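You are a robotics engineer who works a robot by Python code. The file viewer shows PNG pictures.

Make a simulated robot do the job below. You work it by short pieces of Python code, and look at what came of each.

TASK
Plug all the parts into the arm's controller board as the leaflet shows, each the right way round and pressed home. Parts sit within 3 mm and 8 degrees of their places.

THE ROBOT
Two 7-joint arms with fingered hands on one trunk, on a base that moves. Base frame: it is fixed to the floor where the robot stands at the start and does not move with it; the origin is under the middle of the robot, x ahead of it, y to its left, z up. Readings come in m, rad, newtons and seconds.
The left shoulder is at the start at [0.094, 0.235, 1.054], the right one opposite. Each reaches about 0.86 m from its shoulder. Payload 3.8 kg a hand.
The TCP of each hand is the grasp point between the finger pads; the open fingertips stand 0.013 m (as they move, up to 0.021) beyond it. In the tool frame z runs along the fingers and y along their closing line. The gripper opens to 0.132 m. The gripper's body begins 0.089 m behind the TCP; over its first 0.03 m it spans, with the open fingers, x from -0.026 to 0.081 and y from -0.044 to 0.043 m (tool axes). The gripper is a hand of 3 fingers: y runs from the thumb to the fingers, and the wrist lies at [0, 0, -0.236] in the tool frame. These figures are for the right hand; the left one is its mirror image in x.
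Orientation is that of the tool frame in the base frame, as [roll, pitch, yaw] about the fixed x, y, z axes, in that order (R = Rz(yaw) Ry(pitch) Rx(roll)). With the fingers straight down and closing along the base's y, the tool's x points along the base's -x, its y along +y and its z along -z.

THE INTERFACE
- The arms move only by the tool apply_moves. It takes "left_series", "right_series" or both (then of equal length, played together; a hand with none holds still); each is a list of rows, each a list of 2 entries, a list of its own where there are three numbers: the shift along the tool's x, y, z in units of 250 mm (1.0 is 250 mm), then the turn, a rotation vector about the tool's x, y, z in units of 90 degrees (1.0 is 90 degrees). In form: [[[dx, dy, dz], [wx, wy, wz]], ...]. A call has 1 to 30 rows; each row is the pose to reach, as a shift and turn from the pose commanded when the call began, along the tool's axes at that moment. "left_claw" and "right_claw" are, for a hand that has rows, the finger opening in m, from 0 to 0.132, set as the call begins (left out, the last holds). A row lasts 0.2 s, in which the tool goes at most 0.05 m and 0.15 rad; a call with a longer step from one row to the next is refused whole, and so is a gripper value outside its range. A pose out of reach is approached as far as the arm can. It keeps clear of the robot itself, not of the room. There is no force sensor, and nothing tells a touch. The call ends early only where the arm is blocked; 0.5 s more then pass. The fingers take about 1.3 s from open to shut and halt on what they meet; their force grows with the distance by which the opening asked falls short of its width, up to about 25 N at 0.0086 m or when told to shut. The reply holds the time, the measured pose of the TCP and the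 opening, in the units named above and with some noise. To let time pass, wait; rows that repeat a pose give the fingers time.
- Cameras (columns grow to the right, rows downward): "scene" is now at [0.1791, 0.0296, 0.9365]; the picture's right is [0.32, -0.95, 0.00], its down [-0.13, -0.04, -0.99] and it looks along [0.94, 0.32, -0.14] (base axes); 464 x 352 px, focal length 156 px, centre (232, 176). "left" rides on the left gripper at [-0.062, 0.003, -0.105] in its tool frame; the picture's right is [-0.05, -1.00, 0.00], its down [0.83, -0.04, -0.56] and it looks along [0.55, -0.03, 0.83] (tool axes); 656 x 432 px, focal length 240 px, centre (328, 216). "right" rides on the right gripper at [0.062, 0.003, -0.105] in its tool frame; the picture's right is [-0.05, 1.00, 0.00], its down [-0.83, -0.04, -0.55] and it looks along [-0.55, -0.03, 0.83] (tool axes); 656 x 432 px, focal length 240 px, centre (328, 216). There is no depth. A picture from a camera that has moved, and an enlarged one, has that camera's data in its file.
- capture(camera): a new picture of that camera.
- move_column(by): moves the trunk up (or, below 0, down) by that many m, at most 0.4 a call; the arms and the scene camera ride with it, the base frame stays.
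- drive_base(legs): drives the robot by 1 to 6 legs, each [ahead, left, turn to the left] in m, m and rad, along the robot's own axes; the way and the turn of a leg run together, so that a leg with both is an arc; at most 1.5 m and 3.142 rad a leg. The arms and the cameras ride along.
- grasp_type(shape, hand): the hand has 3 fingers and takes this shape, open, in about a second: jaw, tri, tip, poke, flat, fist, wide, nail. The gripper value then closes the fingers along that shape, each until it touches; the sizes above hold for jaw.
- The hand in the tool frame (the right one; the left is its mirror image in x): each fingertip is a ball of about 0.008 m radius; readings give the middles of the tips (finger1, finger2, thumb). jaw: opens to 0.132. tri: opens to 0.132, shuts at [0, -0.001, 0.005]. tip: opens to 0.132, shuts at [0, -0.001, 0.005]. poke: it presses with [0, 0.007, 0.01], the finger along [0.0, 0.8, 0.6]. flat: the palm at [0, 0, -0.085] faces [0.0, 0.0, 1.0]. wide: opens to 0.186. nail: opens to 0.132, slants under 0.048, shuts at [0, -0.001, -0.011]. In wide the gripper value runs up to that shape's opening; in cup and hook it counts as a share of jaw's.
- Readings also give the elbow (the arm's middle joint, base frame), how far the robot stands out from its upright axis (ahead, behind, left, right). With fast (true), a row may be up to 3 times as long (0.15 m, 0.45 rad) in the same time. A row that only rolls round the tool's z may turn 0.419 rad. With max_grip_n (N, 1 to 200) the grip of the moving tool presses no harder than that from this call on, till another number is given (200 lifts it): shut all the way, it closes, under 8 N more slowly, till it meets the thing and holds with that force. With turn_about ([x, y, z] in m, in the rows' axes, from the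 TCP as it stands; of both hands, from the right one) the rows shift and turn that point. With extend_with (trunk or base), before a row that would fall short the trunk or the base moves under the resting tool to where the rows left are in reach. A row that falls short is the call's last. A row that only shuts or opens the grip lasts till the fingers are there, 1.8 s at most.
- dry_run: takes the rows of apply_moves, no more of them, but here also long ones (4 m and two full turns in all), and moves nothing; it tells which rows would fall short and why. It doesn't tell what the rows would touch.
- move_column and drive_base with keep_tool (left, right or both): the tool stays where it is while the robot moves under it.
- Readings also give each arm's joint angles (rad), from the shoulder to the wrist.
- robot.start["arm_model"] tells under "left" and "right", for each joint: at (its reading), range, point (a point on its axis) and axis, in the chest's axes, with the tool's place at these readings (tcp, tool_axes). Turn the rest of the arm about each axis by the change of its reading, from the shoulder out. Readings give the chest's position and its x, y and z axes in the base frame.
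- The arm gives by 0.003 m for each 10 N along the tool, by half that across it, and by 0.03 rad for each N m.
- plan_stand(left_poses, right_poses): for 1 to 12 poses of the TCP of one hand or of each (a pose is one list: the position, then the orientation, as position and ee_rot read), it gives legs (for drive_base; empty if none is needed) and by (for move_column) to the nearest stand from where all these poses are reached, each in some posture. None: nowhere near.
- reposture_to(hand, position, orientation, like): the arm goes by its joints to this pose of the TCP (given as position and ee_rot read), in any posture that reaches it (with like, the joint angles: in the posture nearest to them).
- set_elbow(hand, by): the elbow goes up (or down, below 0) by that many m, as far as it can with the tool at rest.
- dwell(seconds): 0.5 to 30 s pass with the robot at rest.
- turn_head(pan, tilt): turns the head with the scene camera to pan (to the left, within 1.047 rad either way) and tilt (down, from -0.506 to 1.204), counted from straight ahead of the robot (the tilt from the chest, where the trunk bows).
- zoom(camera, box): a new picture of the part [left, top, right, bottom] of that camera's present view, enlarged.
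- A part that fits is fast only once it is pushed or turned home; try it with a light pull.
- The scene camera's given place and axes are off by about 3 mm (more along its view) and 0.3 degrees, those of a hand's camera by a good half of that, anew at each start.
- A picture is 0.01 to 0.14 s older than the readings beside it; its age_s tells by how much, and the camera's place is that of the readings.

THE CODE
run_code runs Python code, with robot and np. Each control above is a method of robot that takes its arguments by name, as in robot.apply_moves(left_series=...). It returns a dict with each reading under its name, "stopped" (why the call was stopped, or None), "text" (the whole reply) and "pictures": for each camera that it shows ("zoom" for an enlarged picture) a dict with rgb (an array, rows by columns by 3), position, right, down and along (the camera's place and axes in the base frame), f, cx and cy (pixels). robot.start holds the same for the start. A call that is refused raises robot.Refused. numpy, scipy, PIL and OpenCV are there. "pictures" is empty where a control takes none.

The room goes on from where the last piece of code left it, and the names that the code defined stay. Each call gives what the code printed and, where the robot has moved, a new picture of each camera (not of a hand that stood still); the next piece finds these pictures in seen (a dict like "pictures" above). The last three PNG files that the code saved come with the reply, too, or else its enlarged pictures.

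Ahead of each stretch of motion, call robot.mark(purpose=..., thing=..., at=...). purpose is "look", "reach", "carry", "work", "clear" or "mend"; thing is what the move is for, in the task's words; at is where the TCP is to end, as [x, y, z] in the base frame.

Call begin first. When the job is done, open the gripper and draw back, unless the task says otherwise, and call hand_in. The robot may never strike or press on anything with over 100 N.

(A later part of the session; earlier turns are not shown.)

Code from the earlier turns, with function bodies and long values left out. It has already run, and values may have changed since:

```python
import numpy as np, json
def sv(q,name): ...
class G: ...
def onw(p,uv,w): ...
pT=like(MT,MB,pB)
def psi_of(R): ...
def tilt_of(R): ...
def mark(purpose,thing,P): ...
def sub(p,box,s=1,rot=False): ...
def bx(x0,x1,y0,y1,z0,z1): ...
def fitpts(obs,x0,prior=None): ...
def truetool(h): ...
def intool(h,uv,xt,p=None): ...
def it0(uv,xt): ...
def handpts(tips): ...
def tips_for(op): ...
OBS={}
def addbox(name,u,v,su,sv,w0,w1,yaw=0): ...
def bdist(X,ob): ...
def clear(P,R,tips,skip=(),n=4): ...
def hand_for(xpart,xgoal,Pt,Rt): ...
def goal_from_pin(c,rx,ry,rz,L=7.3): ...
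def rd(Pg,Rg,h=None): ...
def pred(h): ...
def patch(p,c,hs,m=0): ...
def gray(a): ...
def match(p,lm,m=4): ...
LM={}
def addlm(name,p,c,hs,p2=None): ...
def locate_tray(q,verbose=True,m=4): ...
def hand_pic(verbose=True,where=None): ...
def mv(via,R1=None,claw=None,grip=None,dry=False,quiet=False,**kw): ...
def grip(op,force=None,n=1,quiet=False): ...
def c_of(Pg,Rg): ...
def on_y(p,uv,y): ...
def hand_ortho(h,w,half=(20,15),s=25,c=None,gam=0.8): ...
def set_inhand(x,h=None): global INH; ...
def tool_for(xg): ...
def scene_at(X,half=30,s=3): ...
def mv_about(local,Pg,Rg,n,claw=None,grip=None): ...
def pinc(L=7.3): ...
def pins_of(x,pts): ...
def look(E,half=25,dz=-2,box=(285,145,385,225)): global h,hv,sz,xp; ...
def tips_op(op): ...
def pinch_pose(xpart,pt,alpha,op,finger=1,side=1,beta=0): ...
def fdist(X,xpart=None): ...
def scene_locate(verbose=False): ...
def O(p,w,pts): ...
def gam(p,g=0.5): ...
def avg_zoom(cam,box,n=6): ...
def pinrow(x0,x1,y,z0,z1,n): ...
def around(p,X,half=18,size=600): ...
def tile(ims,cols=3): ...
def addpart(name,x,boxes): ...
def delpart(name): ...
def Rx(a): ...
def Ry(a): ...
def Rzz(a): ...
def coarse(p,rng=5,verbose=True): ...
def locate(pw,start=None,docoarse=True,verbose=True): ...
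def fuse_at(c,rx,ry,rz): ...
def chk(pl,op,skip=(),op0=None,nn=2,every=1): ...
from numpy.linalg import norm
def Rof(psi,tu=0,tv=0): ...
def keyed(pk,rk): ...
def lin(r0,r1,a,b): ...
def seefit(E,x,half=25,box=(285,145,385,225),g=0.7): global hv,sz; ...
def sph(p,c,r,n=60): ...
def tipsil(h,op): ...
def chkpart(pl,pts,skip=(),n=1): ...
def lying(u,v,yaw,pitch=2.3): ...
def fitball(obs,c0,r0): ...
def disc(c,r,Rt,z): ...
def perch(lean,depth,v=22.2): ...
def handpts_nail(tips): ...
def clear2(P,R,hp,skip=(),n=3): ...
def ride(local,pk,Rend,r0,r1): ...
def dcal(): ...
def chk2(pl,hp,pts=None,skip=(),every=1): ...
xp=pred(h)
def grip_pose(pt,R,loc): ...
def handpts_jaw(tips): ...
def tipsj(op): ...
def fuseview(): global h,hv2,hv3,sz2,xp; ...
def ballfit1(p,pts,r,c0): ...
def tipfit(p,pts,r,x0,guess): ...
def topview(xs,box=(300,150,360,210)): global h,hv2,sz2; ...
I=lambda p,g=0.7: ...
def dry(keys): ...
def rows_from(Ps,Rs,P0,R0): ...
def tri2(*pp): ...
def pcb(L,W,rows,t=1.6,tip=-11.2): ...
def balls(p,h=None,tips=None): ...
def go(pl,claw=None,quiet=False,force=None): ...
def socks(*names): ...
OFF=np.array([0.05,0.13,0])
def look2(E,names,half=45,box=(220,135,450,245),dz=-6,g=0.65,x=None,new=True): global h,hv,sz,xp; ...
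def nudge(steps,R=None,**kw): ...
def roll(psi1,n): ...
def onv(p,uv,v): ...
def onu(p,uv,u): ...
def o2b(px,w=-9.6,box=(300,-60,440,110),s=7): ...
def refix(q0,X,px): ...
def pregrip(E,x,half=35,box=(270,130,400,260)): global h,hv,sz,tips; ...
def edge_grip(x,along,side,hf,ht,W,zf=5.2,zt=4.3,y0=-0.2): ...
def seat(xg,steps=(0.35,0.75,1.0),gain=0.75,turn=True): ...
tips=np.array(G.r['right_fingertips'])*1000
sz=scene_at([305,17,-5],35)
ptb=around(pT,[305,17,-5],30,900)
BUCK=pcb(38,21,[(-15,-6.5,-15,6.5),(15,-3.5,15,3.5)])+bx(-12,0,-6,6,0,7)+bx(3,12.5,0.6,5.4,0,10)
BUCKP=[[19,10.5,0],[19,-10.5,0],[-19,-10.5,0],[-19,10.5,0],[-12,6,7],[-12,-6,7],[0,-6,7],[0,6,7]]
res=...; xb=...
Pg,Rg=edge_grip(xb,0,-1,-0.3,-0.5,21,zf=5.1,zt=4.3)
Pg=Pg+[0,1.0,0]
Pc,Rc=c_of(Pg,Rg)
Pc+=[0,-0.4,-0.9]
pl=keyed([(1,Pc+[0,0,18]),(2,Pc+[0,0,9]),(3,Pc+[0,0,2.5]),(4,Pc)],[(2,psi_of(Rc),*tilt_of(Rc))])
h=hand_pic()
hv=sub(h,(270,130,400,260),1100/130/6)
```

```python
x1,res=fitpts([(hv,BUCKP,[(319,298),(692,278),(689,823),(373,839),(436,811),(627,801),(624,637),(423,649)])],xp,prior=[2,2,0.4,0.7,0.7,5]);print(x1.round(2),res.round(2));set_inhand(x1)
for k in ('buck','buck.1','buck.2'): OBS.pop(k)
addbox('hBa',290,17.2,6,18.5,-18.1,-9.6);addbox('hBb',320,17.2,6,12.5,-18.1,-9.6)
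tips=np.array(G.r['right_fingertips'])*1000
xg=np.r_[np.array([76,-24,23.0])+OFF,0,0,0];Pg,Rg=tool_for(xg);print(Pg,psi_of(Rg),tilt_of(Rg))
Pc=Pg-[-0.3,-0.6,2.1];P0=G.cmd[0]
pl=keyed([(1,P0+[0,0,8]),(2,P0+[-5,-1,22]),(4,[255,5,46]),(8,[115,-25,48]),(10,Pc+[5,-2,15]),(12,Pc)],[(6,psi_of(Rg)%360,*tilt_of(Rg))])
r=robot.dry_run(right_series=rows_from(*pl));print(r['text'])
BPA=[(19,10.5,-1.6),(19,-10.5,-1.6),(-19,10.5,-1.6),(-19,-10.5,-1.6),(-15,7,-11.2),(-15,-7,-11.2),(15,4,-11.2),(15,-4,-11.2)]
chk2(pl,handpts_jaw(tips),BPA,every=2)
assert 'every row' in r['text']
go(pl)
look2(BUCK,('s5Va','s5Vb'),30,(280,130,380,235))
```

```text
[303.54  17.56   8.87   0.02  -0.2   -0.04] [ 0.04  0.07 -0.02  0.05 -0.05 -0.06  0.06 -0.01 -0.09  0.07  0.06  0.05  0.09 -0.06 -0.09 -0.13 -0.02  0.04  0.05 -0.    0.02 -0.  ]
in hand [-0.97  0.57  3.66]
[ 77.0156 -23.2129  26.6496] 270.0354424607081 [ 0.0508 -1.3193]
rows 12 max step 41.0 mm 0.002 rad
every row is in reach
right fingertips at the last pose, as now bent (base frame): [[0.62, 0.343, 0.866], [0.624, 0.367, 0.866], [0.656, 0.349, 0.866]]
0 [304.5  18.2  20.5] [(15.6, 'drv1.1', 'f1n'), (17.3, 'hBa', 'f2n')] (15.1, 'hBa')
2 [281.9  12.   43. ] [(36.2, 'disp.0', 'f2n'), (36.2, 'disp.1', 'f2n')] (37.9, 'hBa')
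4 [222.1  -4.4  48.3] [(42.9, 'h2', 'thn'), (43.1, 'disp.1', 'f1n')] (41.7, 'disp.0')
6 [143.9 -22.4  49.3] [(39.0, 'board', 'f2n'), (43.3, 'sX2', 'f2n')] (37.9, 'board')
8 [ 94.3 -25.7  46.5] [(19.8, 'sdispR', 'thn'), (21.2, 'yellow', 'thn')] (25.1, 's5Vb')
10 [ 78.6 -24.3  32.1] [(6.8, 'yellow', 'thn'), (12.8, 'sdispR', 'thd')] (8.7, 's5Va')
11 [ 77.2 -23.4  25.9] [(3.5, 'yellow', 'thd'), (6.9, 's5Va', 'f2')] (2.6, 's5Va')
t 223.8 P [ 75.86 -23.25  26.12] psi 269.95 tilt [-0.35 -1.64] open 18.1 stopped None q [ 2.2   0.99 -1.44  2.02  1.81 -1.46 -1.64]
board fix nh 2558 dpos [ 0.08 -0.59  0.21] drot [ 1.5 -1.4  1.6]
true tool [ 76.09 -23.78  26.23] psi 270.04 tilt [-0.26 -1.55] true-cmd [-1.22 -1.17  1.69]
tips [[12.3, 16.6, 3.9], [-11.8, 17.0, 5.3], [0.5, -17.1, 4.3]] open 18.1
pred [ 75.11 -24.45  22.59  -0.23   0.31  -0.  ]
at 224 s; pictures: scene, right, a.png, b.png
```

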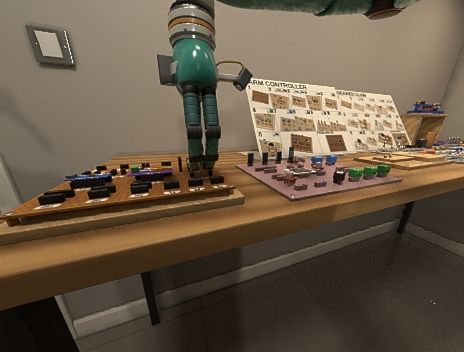

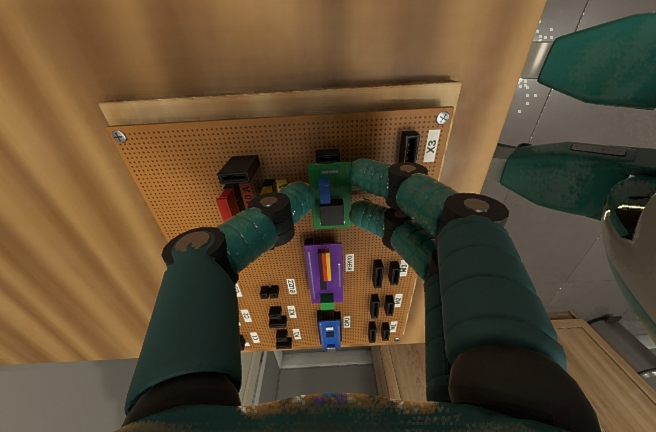

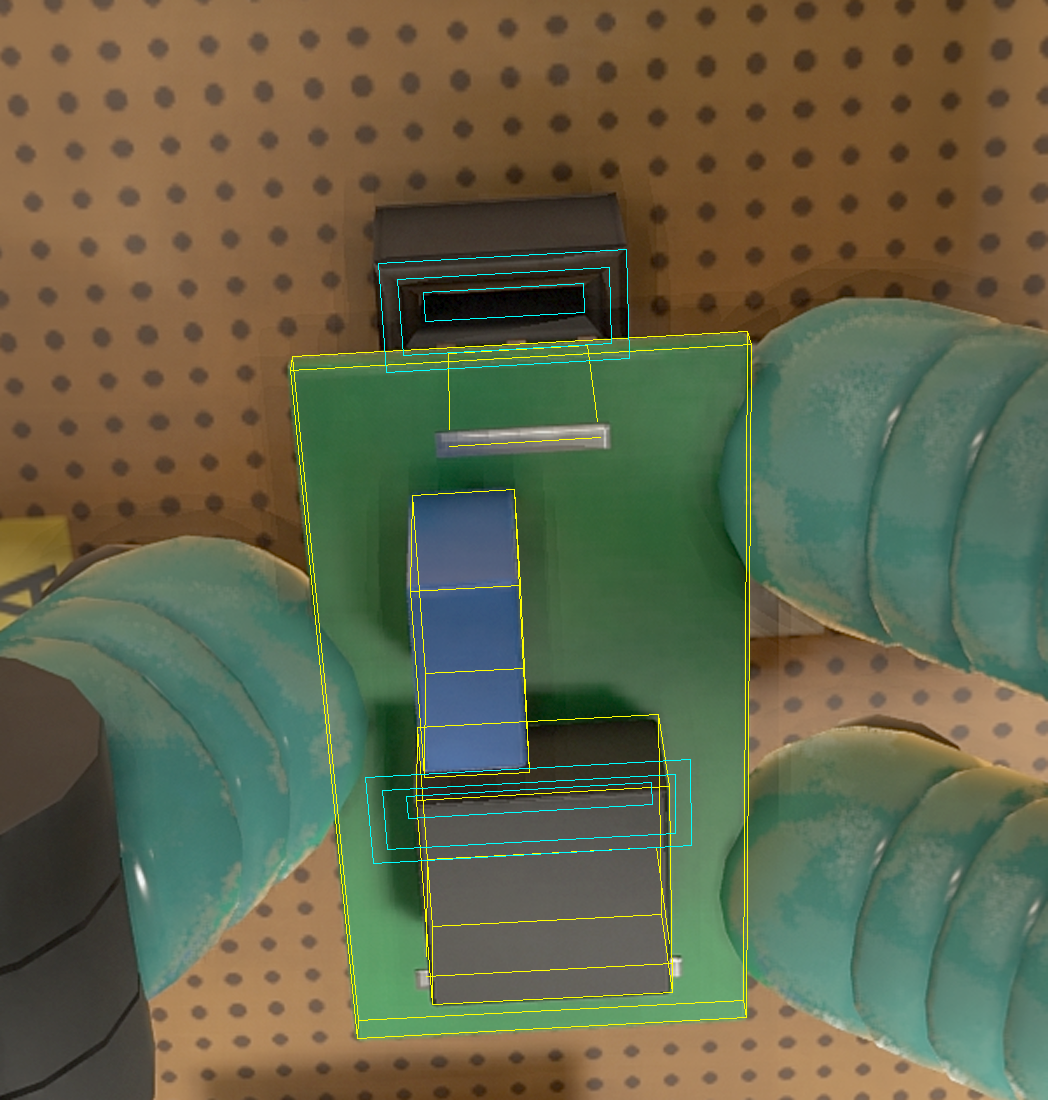

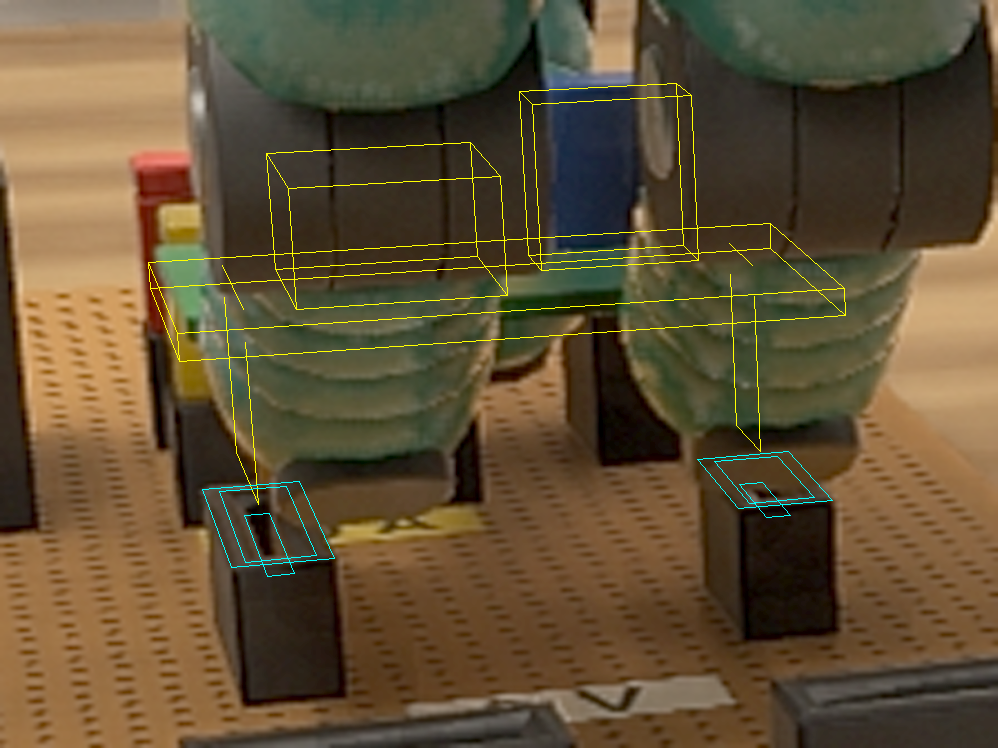

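```python
dd=h['position']-xp[:3];dd/=norm(dd);x1=xp.copy();x1[:3]+=dd*1.0;print(x1);set_inhand(x1)
BUCK=pcb(37.7,20.85,[(-15,-6.5,-15,6.5),(15,-3.5,15,3.5)])+bx(-11.9,0,-5.95,5.95,0,7)+bx(3,12.4,0.6,5.4,0,9.9)
BUCKP=(np.array(BUCKP)*0.992).tolist()
seat([76.03,-23.95,19.3,0,0,0],gain=0.6)
look2(BUCK,('s5Va','s5Vb'),30,(280,130,380,235))
```

```text
[ 75.6077 -24.441   23.4599  -0.2326   0.3109  -0.0026]
in hand [-0.47  0.58  2.79]
move [ 0.41  0.48 -4.15] turn 0.39
t 224.7 P [ 76.21 -21.16  22.62] psi 270.00 tilt [-0.06 -1.07] open 18.1 stopped None q [ 2.19  0.99 -1.44  2.03  1.79 -1.45 -1.64]
board fix nh 2568 dpos [ 0.91 -1.71 -0.34] drot [0.7 1.4 0.6]
true tool [ 76.97 -22.84  22.36] psi 270.04 tilt [-0.14 -1.03] true-cmd [-0.59 -0.51  1.96]
tips [[12.3, 16.6, 3.9], [-11.8, 17.0, 5.3], [0.5, -17.1, 4.3]] open 18.1
pred [ 76.49 -23.47  19.58   0.29   0.19  -0.  ]
at 225 s; pictures: scene, right, a.png, b.png
```

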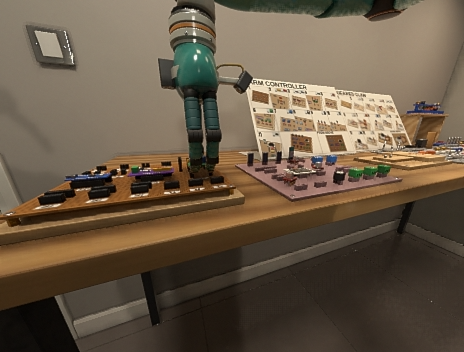

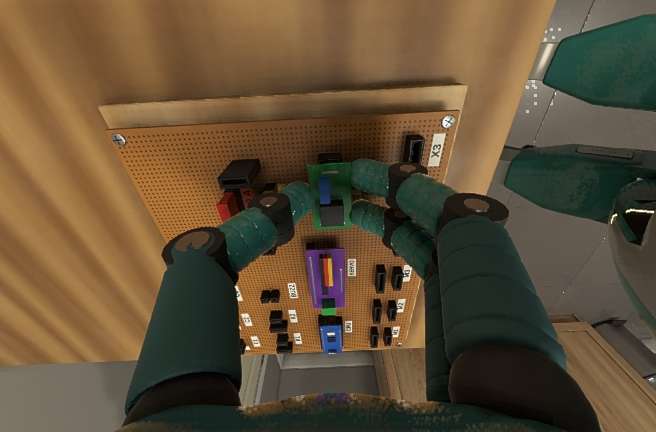

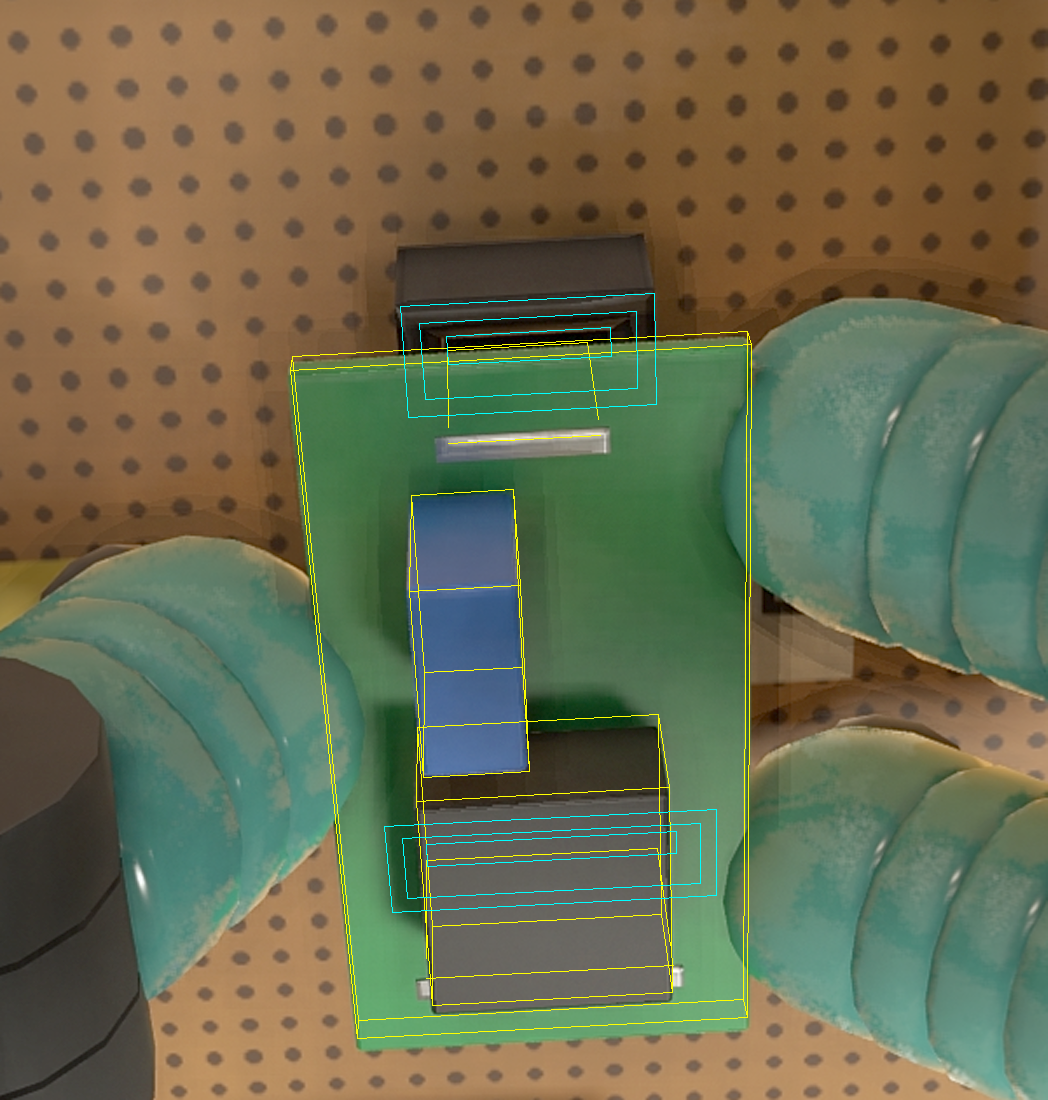

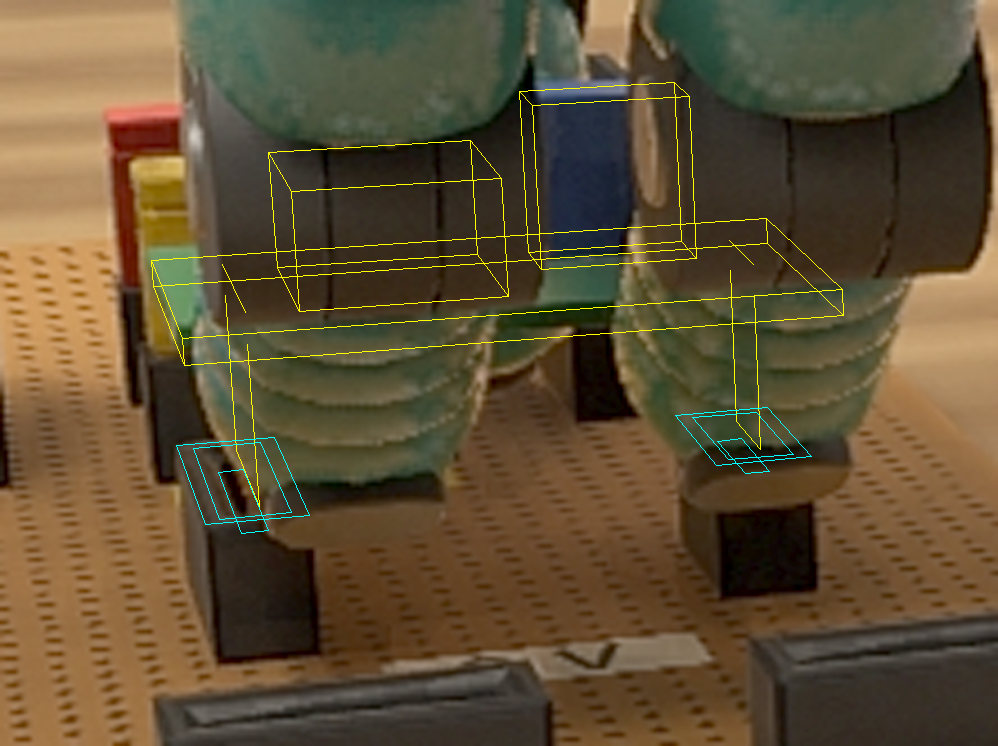

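```python
mark('work','green 5 V converter',[76.3,-23.5,22])
nudge([(-0.2,-0.25,0.0),(-0.2,-0.25,1.0),(-0.2,-0.25,3.0)],claw=25.5)
look2(BUCK,('s5Va','s5Vb'),30,(280,130,380,235),x=[76.03,-23.95,20.1,0,0,0])
```

```text
t 226.4 P [ 76.8  -23.39  24.02] psi 270.00 tilt [-0.06 -1.07] open 26.4 stopped None q [ 2.19  0.99 -1.44  2.03  1.8  -1.46 -1.64]
board fix nh 2696 dpos [ 0.53 -0.    0.75] drot [0.3 1.2 0.2]
true tool [ 77.2  -23.37  24.84] psi 270.01 tilt [-0.13 -1.05] true-cmd [-0.16 -0.8   1.45]
tips [[12.6, 19.2, 5.5], [-12.2, 20.3, 4.9], [-0.4, -22.1, 4.2]] open 26.4
pred [ 76.03 -23.95  20.1    0.     0.     0.  ]
at 226 s; pictures: scene, right, a.png, b.png
```

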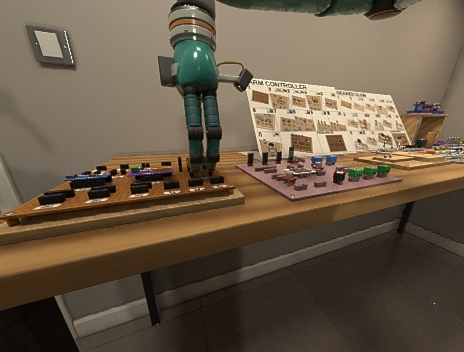

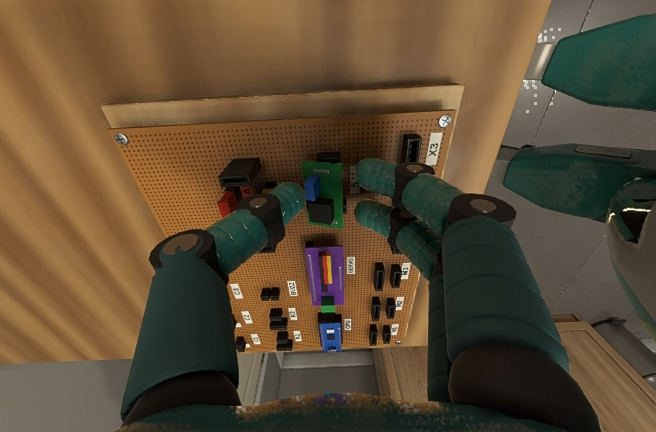

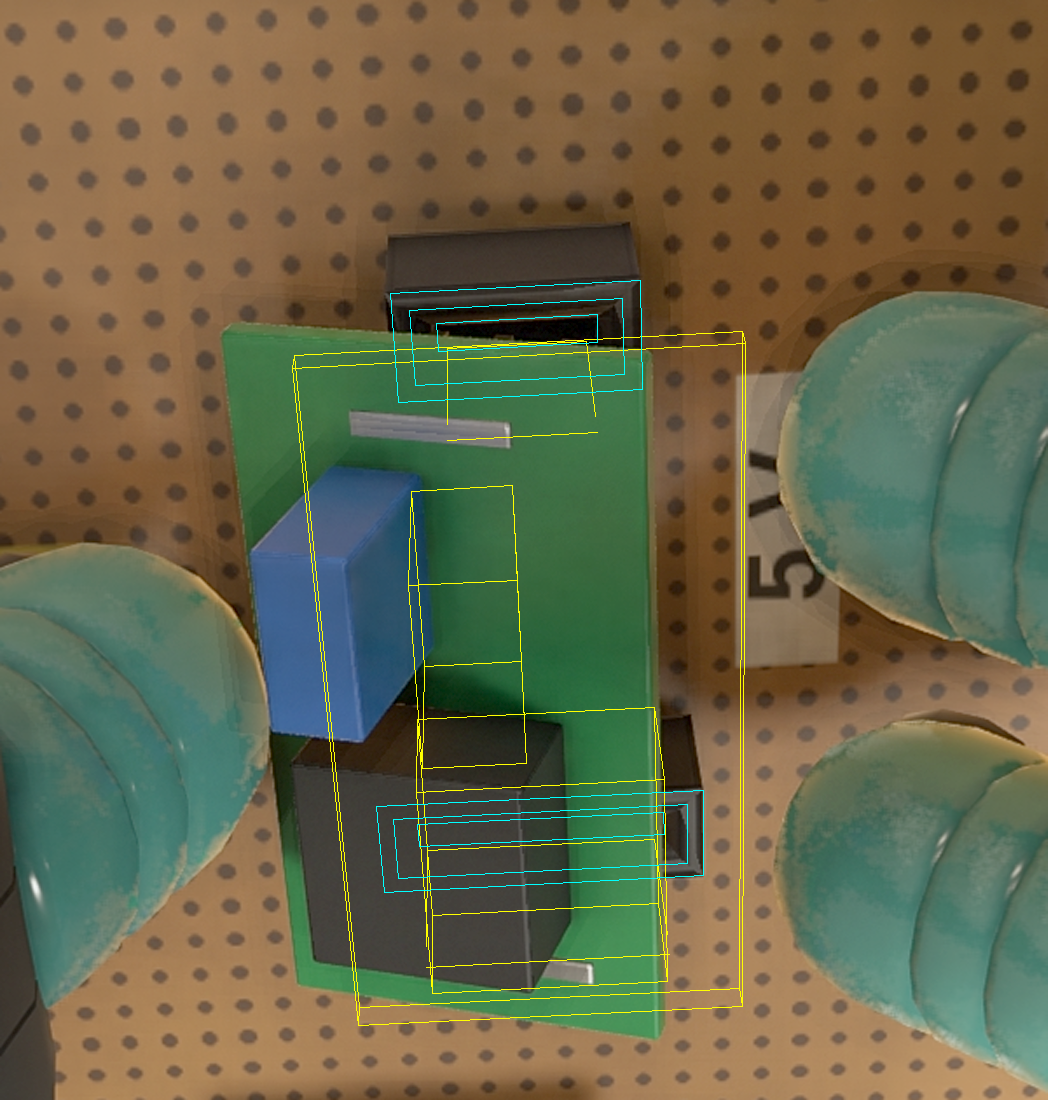

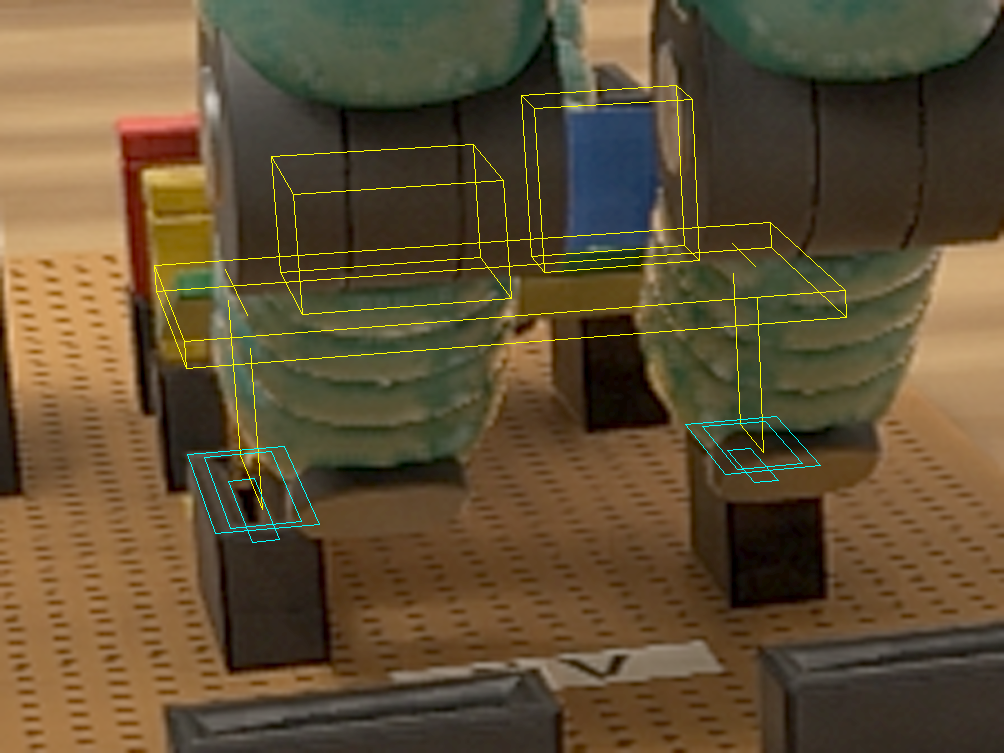

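```python
x1,res=fitpts([(hv,BUCKP+[[12.4,5.4,9.9],[12.4,0.6,9.9],[3,0.6,9.9]],[(221,335),(652,358),(657,1038),(299,984),(314,960),(531,993),(521,791),(293,766),(251,551),(346,557),(364,742)])],[76,-20,19.4,-19,0,0],prior=[50,50,1.0,50,50,50]);print(x1.round(2),res.round(2))
print(pins_of(x1,[(-15,0,-11.2),(15,0,-11.2),(0,10.4,0),(0,-10.4,0),(0,6,7),(3,5.4,9.9),(-15,7,-11.2)]).round(1).tolist())
Pt,Rt=truetool(h);tips=np.array(G.r['right_fingertips'])*1000;print((tips@Rt.T+Pt).round(1))
look2(BUCK,('s5Va','s5Vb'),30,(280,130,380,235),x=x1,new=False)
```

```text
[ 76.37 -19.79  19.44 -19.61   1.24   0.06] [ 0.07 -0.19 -0.32  0.15  0.13  0.13 -0.09  0.05 -0.05  0.02  0.11  0.02  0.06 -0.19 -0.11 -0.38 -0.02  0.03  0.14  0.2   0.09  0.17  0.    0.    0.01 -0.
  0.    0.  ]
[[61.2, -23.6, 9.2], [91.1, -23.5, 8.6], [76.3, -10.0, 16.0], [76.5, -29.6, 22.9], [76.5, -11.8, 24.0], [79.5, -11.4, 26.9], [61.1, -17.0, 6.9]]
[[ 89.8 -42.7  19.7]
 [ 65.  -43.8  20.3]
 [ 76.8  -1.4  20.2]]
pred [ 76.37 -19.79  19.44 -19.61   1.24   0.06]
at 226 s; pictures: a.png, b.png
```

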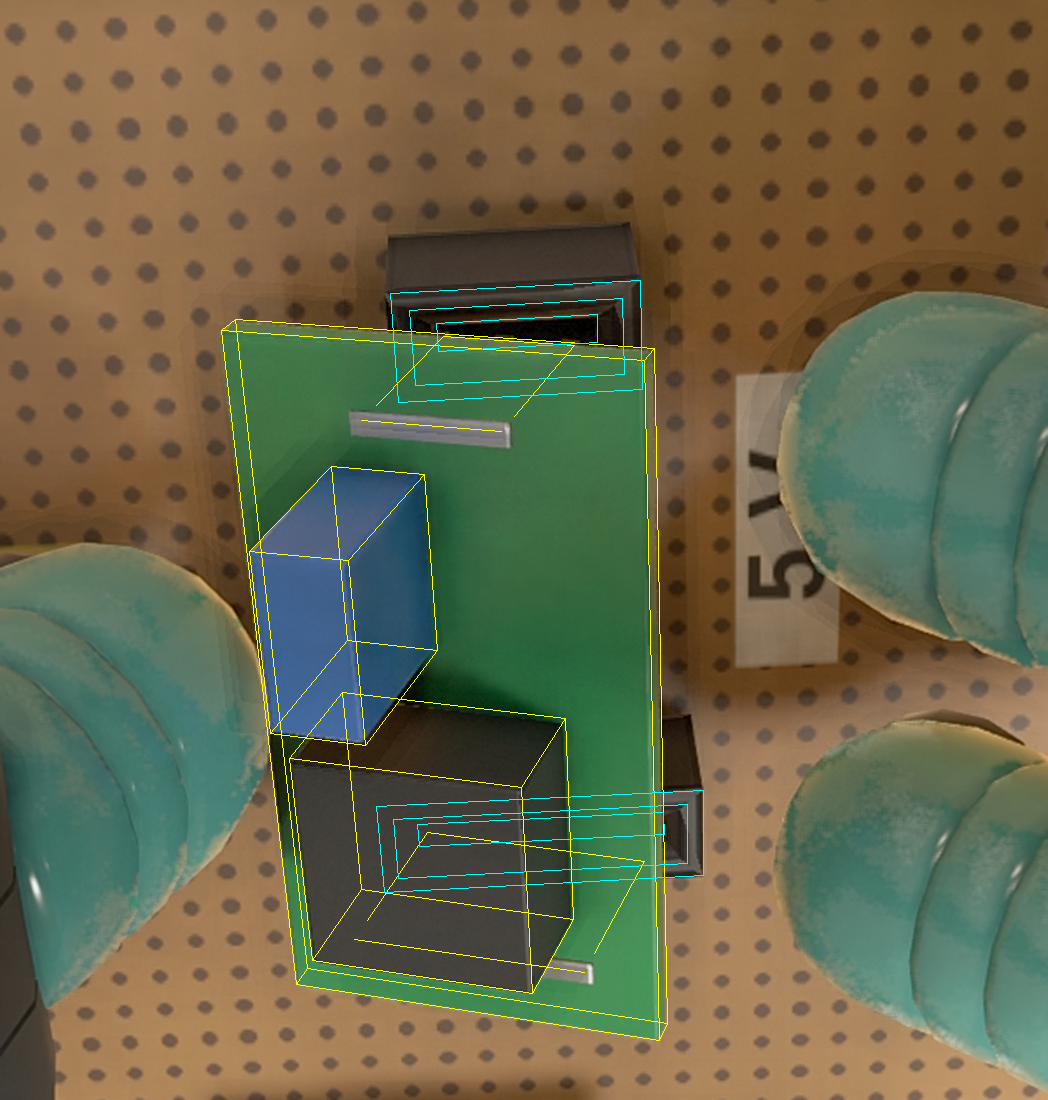

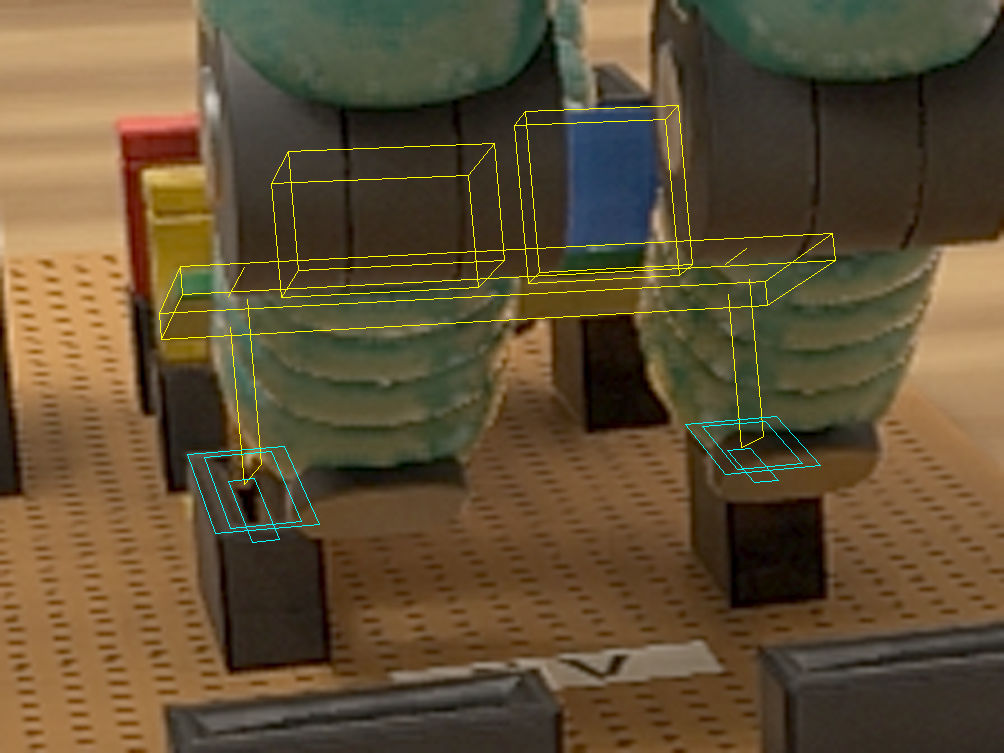

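```python
d=np.array([-0.3,-0.7,1.9]);R0=G.cmd[1]
mark('mend','green 5 V converter',[73.8,-16,48])
nudge([(0,0.7,5),(0,1.5,15),(-1,3,23)],quiet=True)
P0=G.cmd[0];Rg=Rof(270,0,0)
way=[(75,-18,49),(73.8,-16,48.5),(73.8,-16,48),(73.8,-16,47),(73.8,-16,45.5),(73.8,-16,44),(73.8,-16,42)]
go((np.array(way)-d,[Rg]*len(way),P0,R0),claw=1,force=200)
look2(BUCK,('s5Va','s5Vb'),30,(280,130,380,235),x=x1)
```

```text
t 229.4 P [ 74.6  -14.84  41.52] psi 269.94 tilt [-0.17 -0.09] open 0.1 stopped None q [ 2.22  0.99 -1.41  2.    1.82 -1.48 -1.65]
board fix nh 2185 dpos [-0.24 -0.96  0.71] drot [2.5 1.4 1.2]
true tool [ 74.21 -15.61  42.31] psi 270.01 tilt [-0.25  0.05] true-cmd [ 0.11 -0.31  2.21]
tips [[11.8, 0.5, 3.8], [-12.5, 1.1, 3.8], [0.1, -1.3, 2.0]] open 0.1
pred [ 76.37 -19.79  19.44 -19.61   1.24   0.06]
at 260 s; pictures: scene, right, a.png, b.png
```

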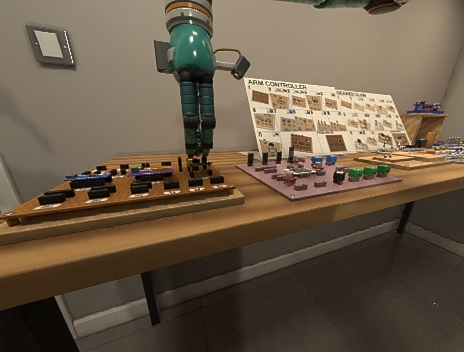

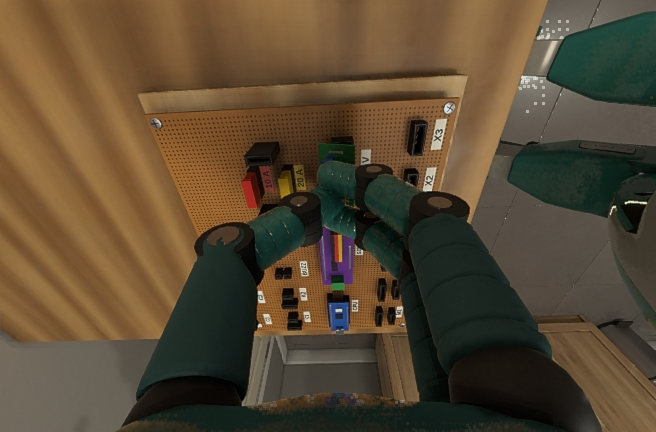

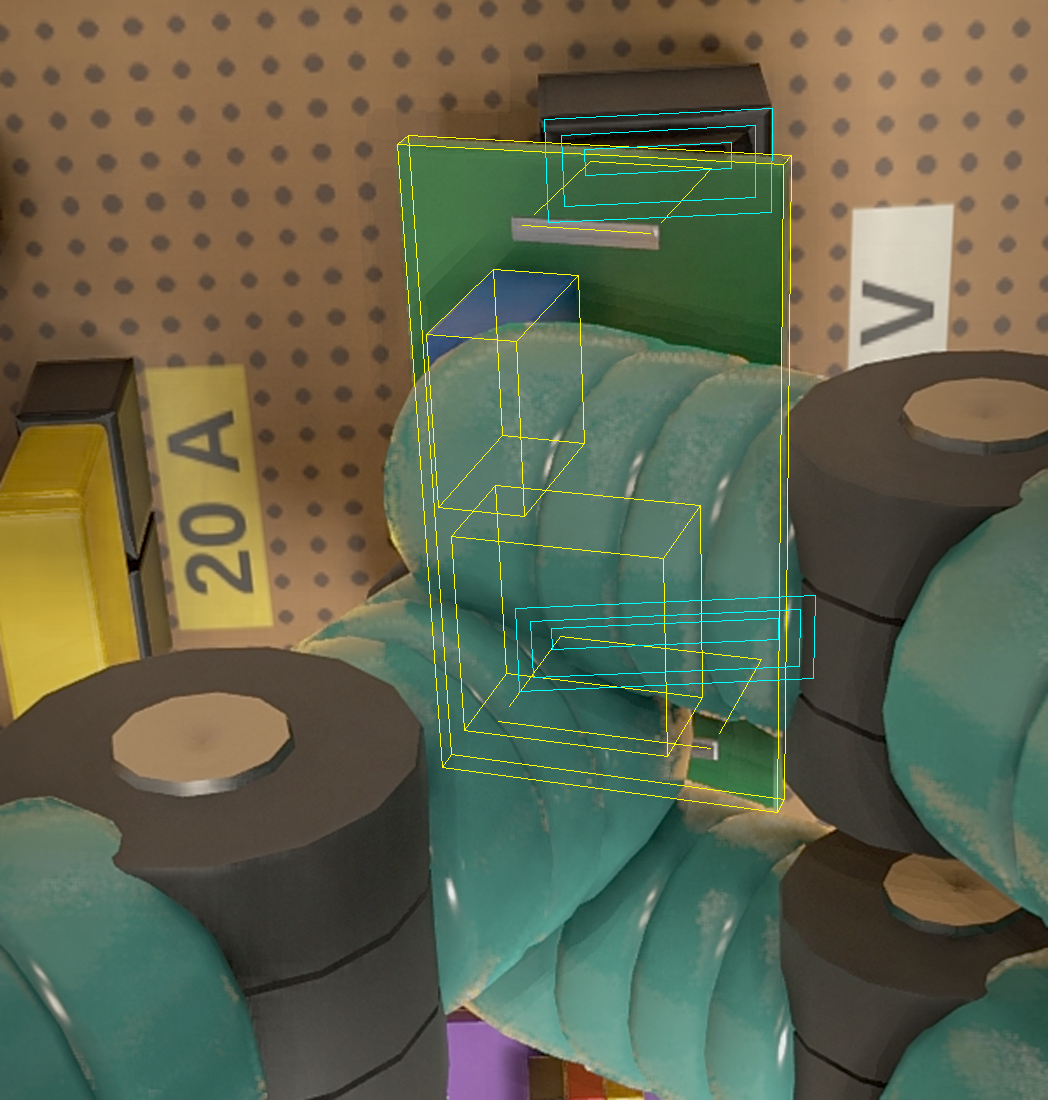

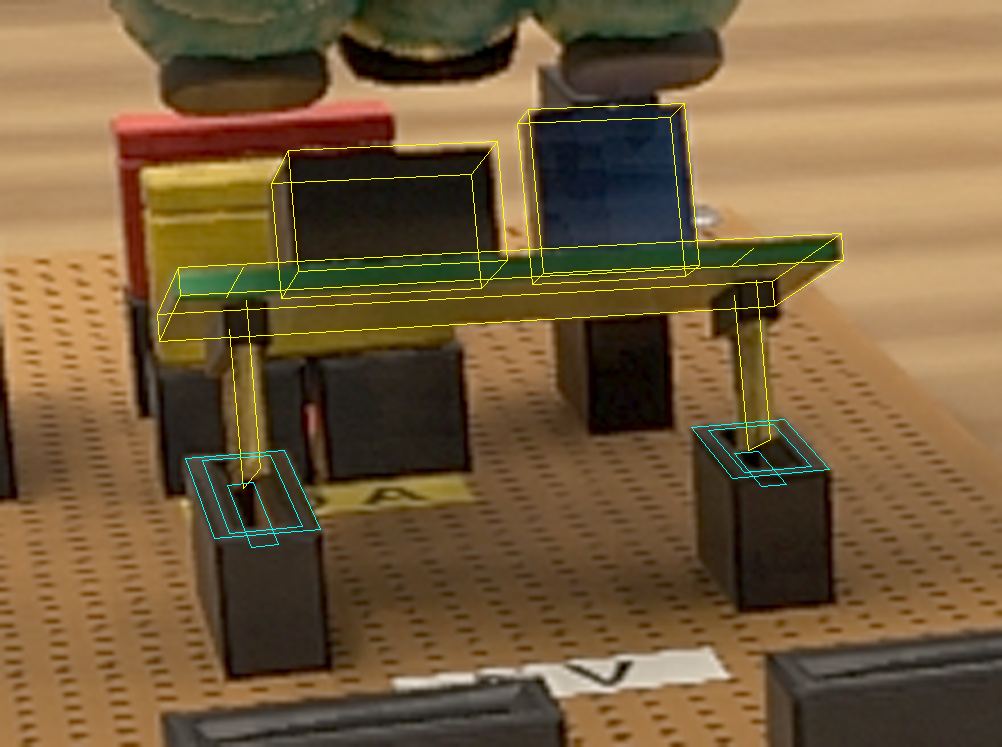

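```python
import inspect
x1=[76.37,-19.79,19.44,-19.61,1.24,0.06]
look2(BUCK,('s5Va','s5Vb'),30,(280,130,380,235),x=x1)
print(G.r['time'] if 'time' in G.r else G.r.keys())
```

```text
board fix nh 2185 dpos [-0.24 -0.96  0.7 ] drot [2.5 1.4 1.2]
true tool [ 74.21 -15.61  42.31] psi 270.01 tilt [-0.25  0.05] true-cmd [ 0.11 -0.31  2.21]
tips [[11.8, 0.5, 3.8], [-12.5, 1.1, 3.8], [0.1, -1.3, 2.0]] open 0.1
pred [ 76.37 -19.79  19.44 -19.61   1.24   0.06]
dict_keys(['stopped', 'text', 'time_s', 'left_position', 'left_ee_rot', 'left_opening', 'left_shape', 'left_fingertips', 'left_joint angles', 'left_elbow', 'right_position', 'right_ee_rot', 'right_opening', 'right_shape', 'right_fingertips', 'right_joint angles', 'right_elbow', "right joints allow a turn about the tool's z of", 'trunk travel left (down, up)', 'robot x, y, heading', 'stands out', 'chest position', 'chest axes', 'head pan, tilt', 'pictures'])
at 304 s; pictures: a.png, b.png
```

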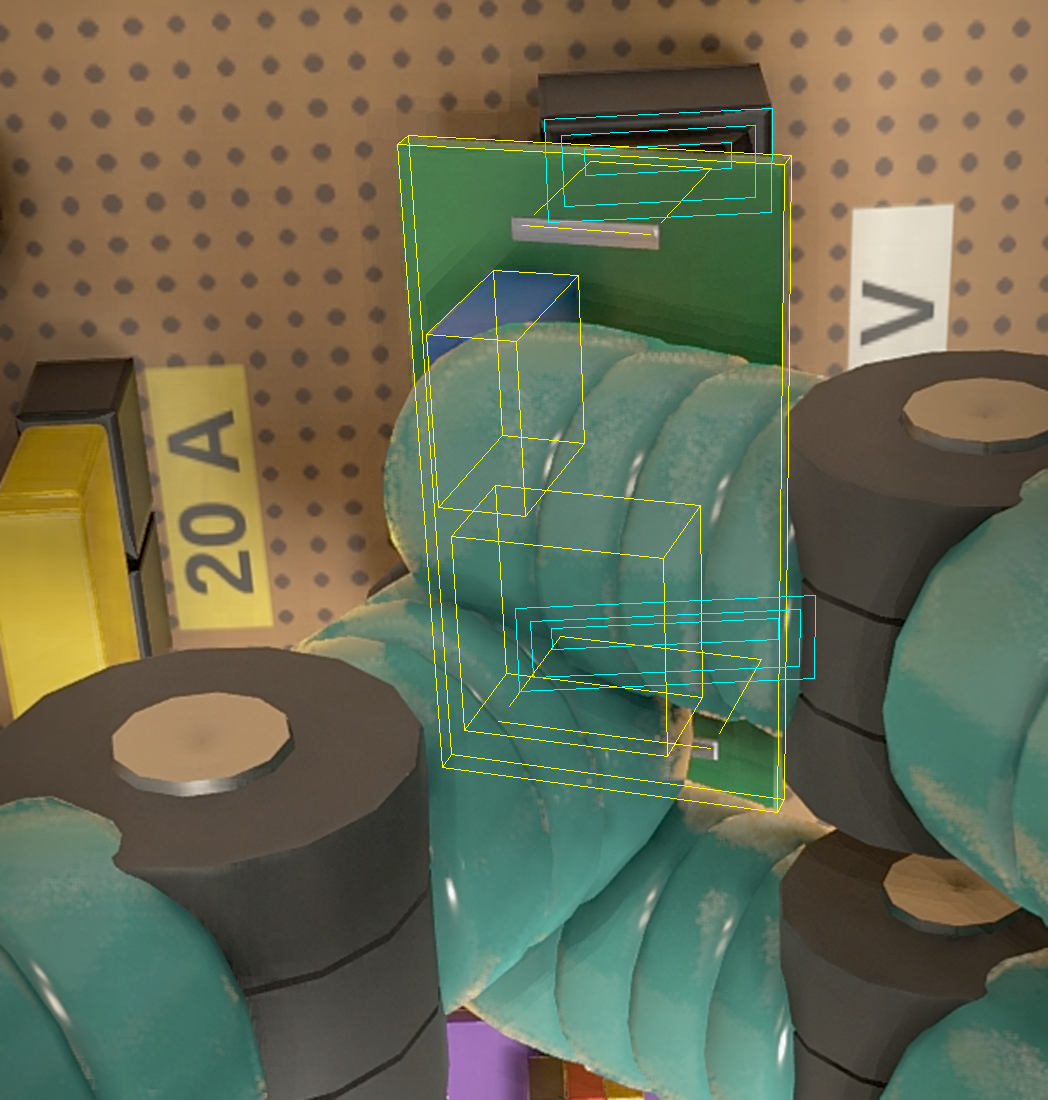

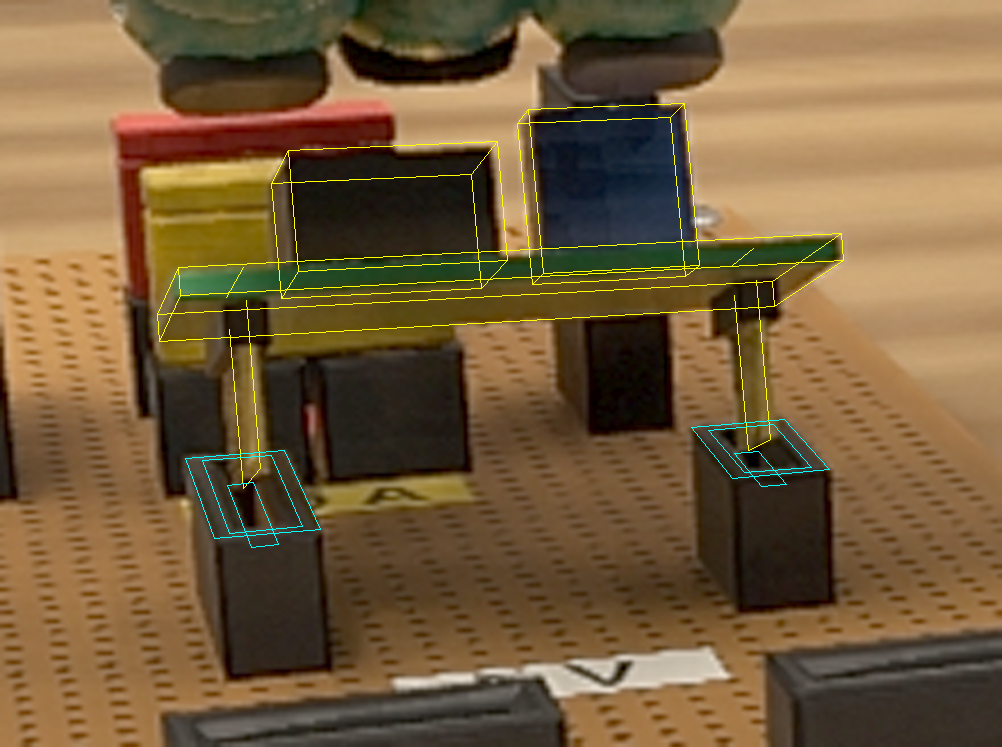

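```python
mark('work','buck converter 5V',[73.8,-23.4,39.4])
off=np.array([0.1,-0.3,2.1])
tg=[(73.8,-16.0,39.8),(73.8,-16.2,38.4),(73.8,-18.0,38.9),(73.8,-20.2,39.2),(73.8,-22.2,39.3),(73.8,-23.4,39.3)]
r=nudge([np.array(t)-off-G.cmd[0] for t in tg])
look2(BUCK,('s5Va','s5Vb'),30,(280,130,380,235),x=[76.03,-23.95,20.1,0,0,0]);print(G.r['time_s'])
```

```text
t 305.3 P [ 74.4  -21.27  39.52] psi 269.89 tilt [-0.17  0.09] open 0.1 stopped None q [ 2.24  0.99 -1.43  2.03  1.82 -1.47 -1.63]
board fix nh 2208 dpos [-0.63 -1.47  0.48] drot [0.4 0.4 2.3]
true tool [ 73.73 -22.85  40.02] psi 270.02 tilt [-0.19  0.11] true-cmd [0.03 0.25 2.82]
tips [[11.5, 0.1, 3.7], [-12.5, 1.1, 3.8], [0.1, -1.3, 2.0]] open 0.1
pred [ 76.03 -23.95  20.1    0.     0.     0.  ]
305.3
at 344 s; pictures: scene, right, a.png, b.png
```

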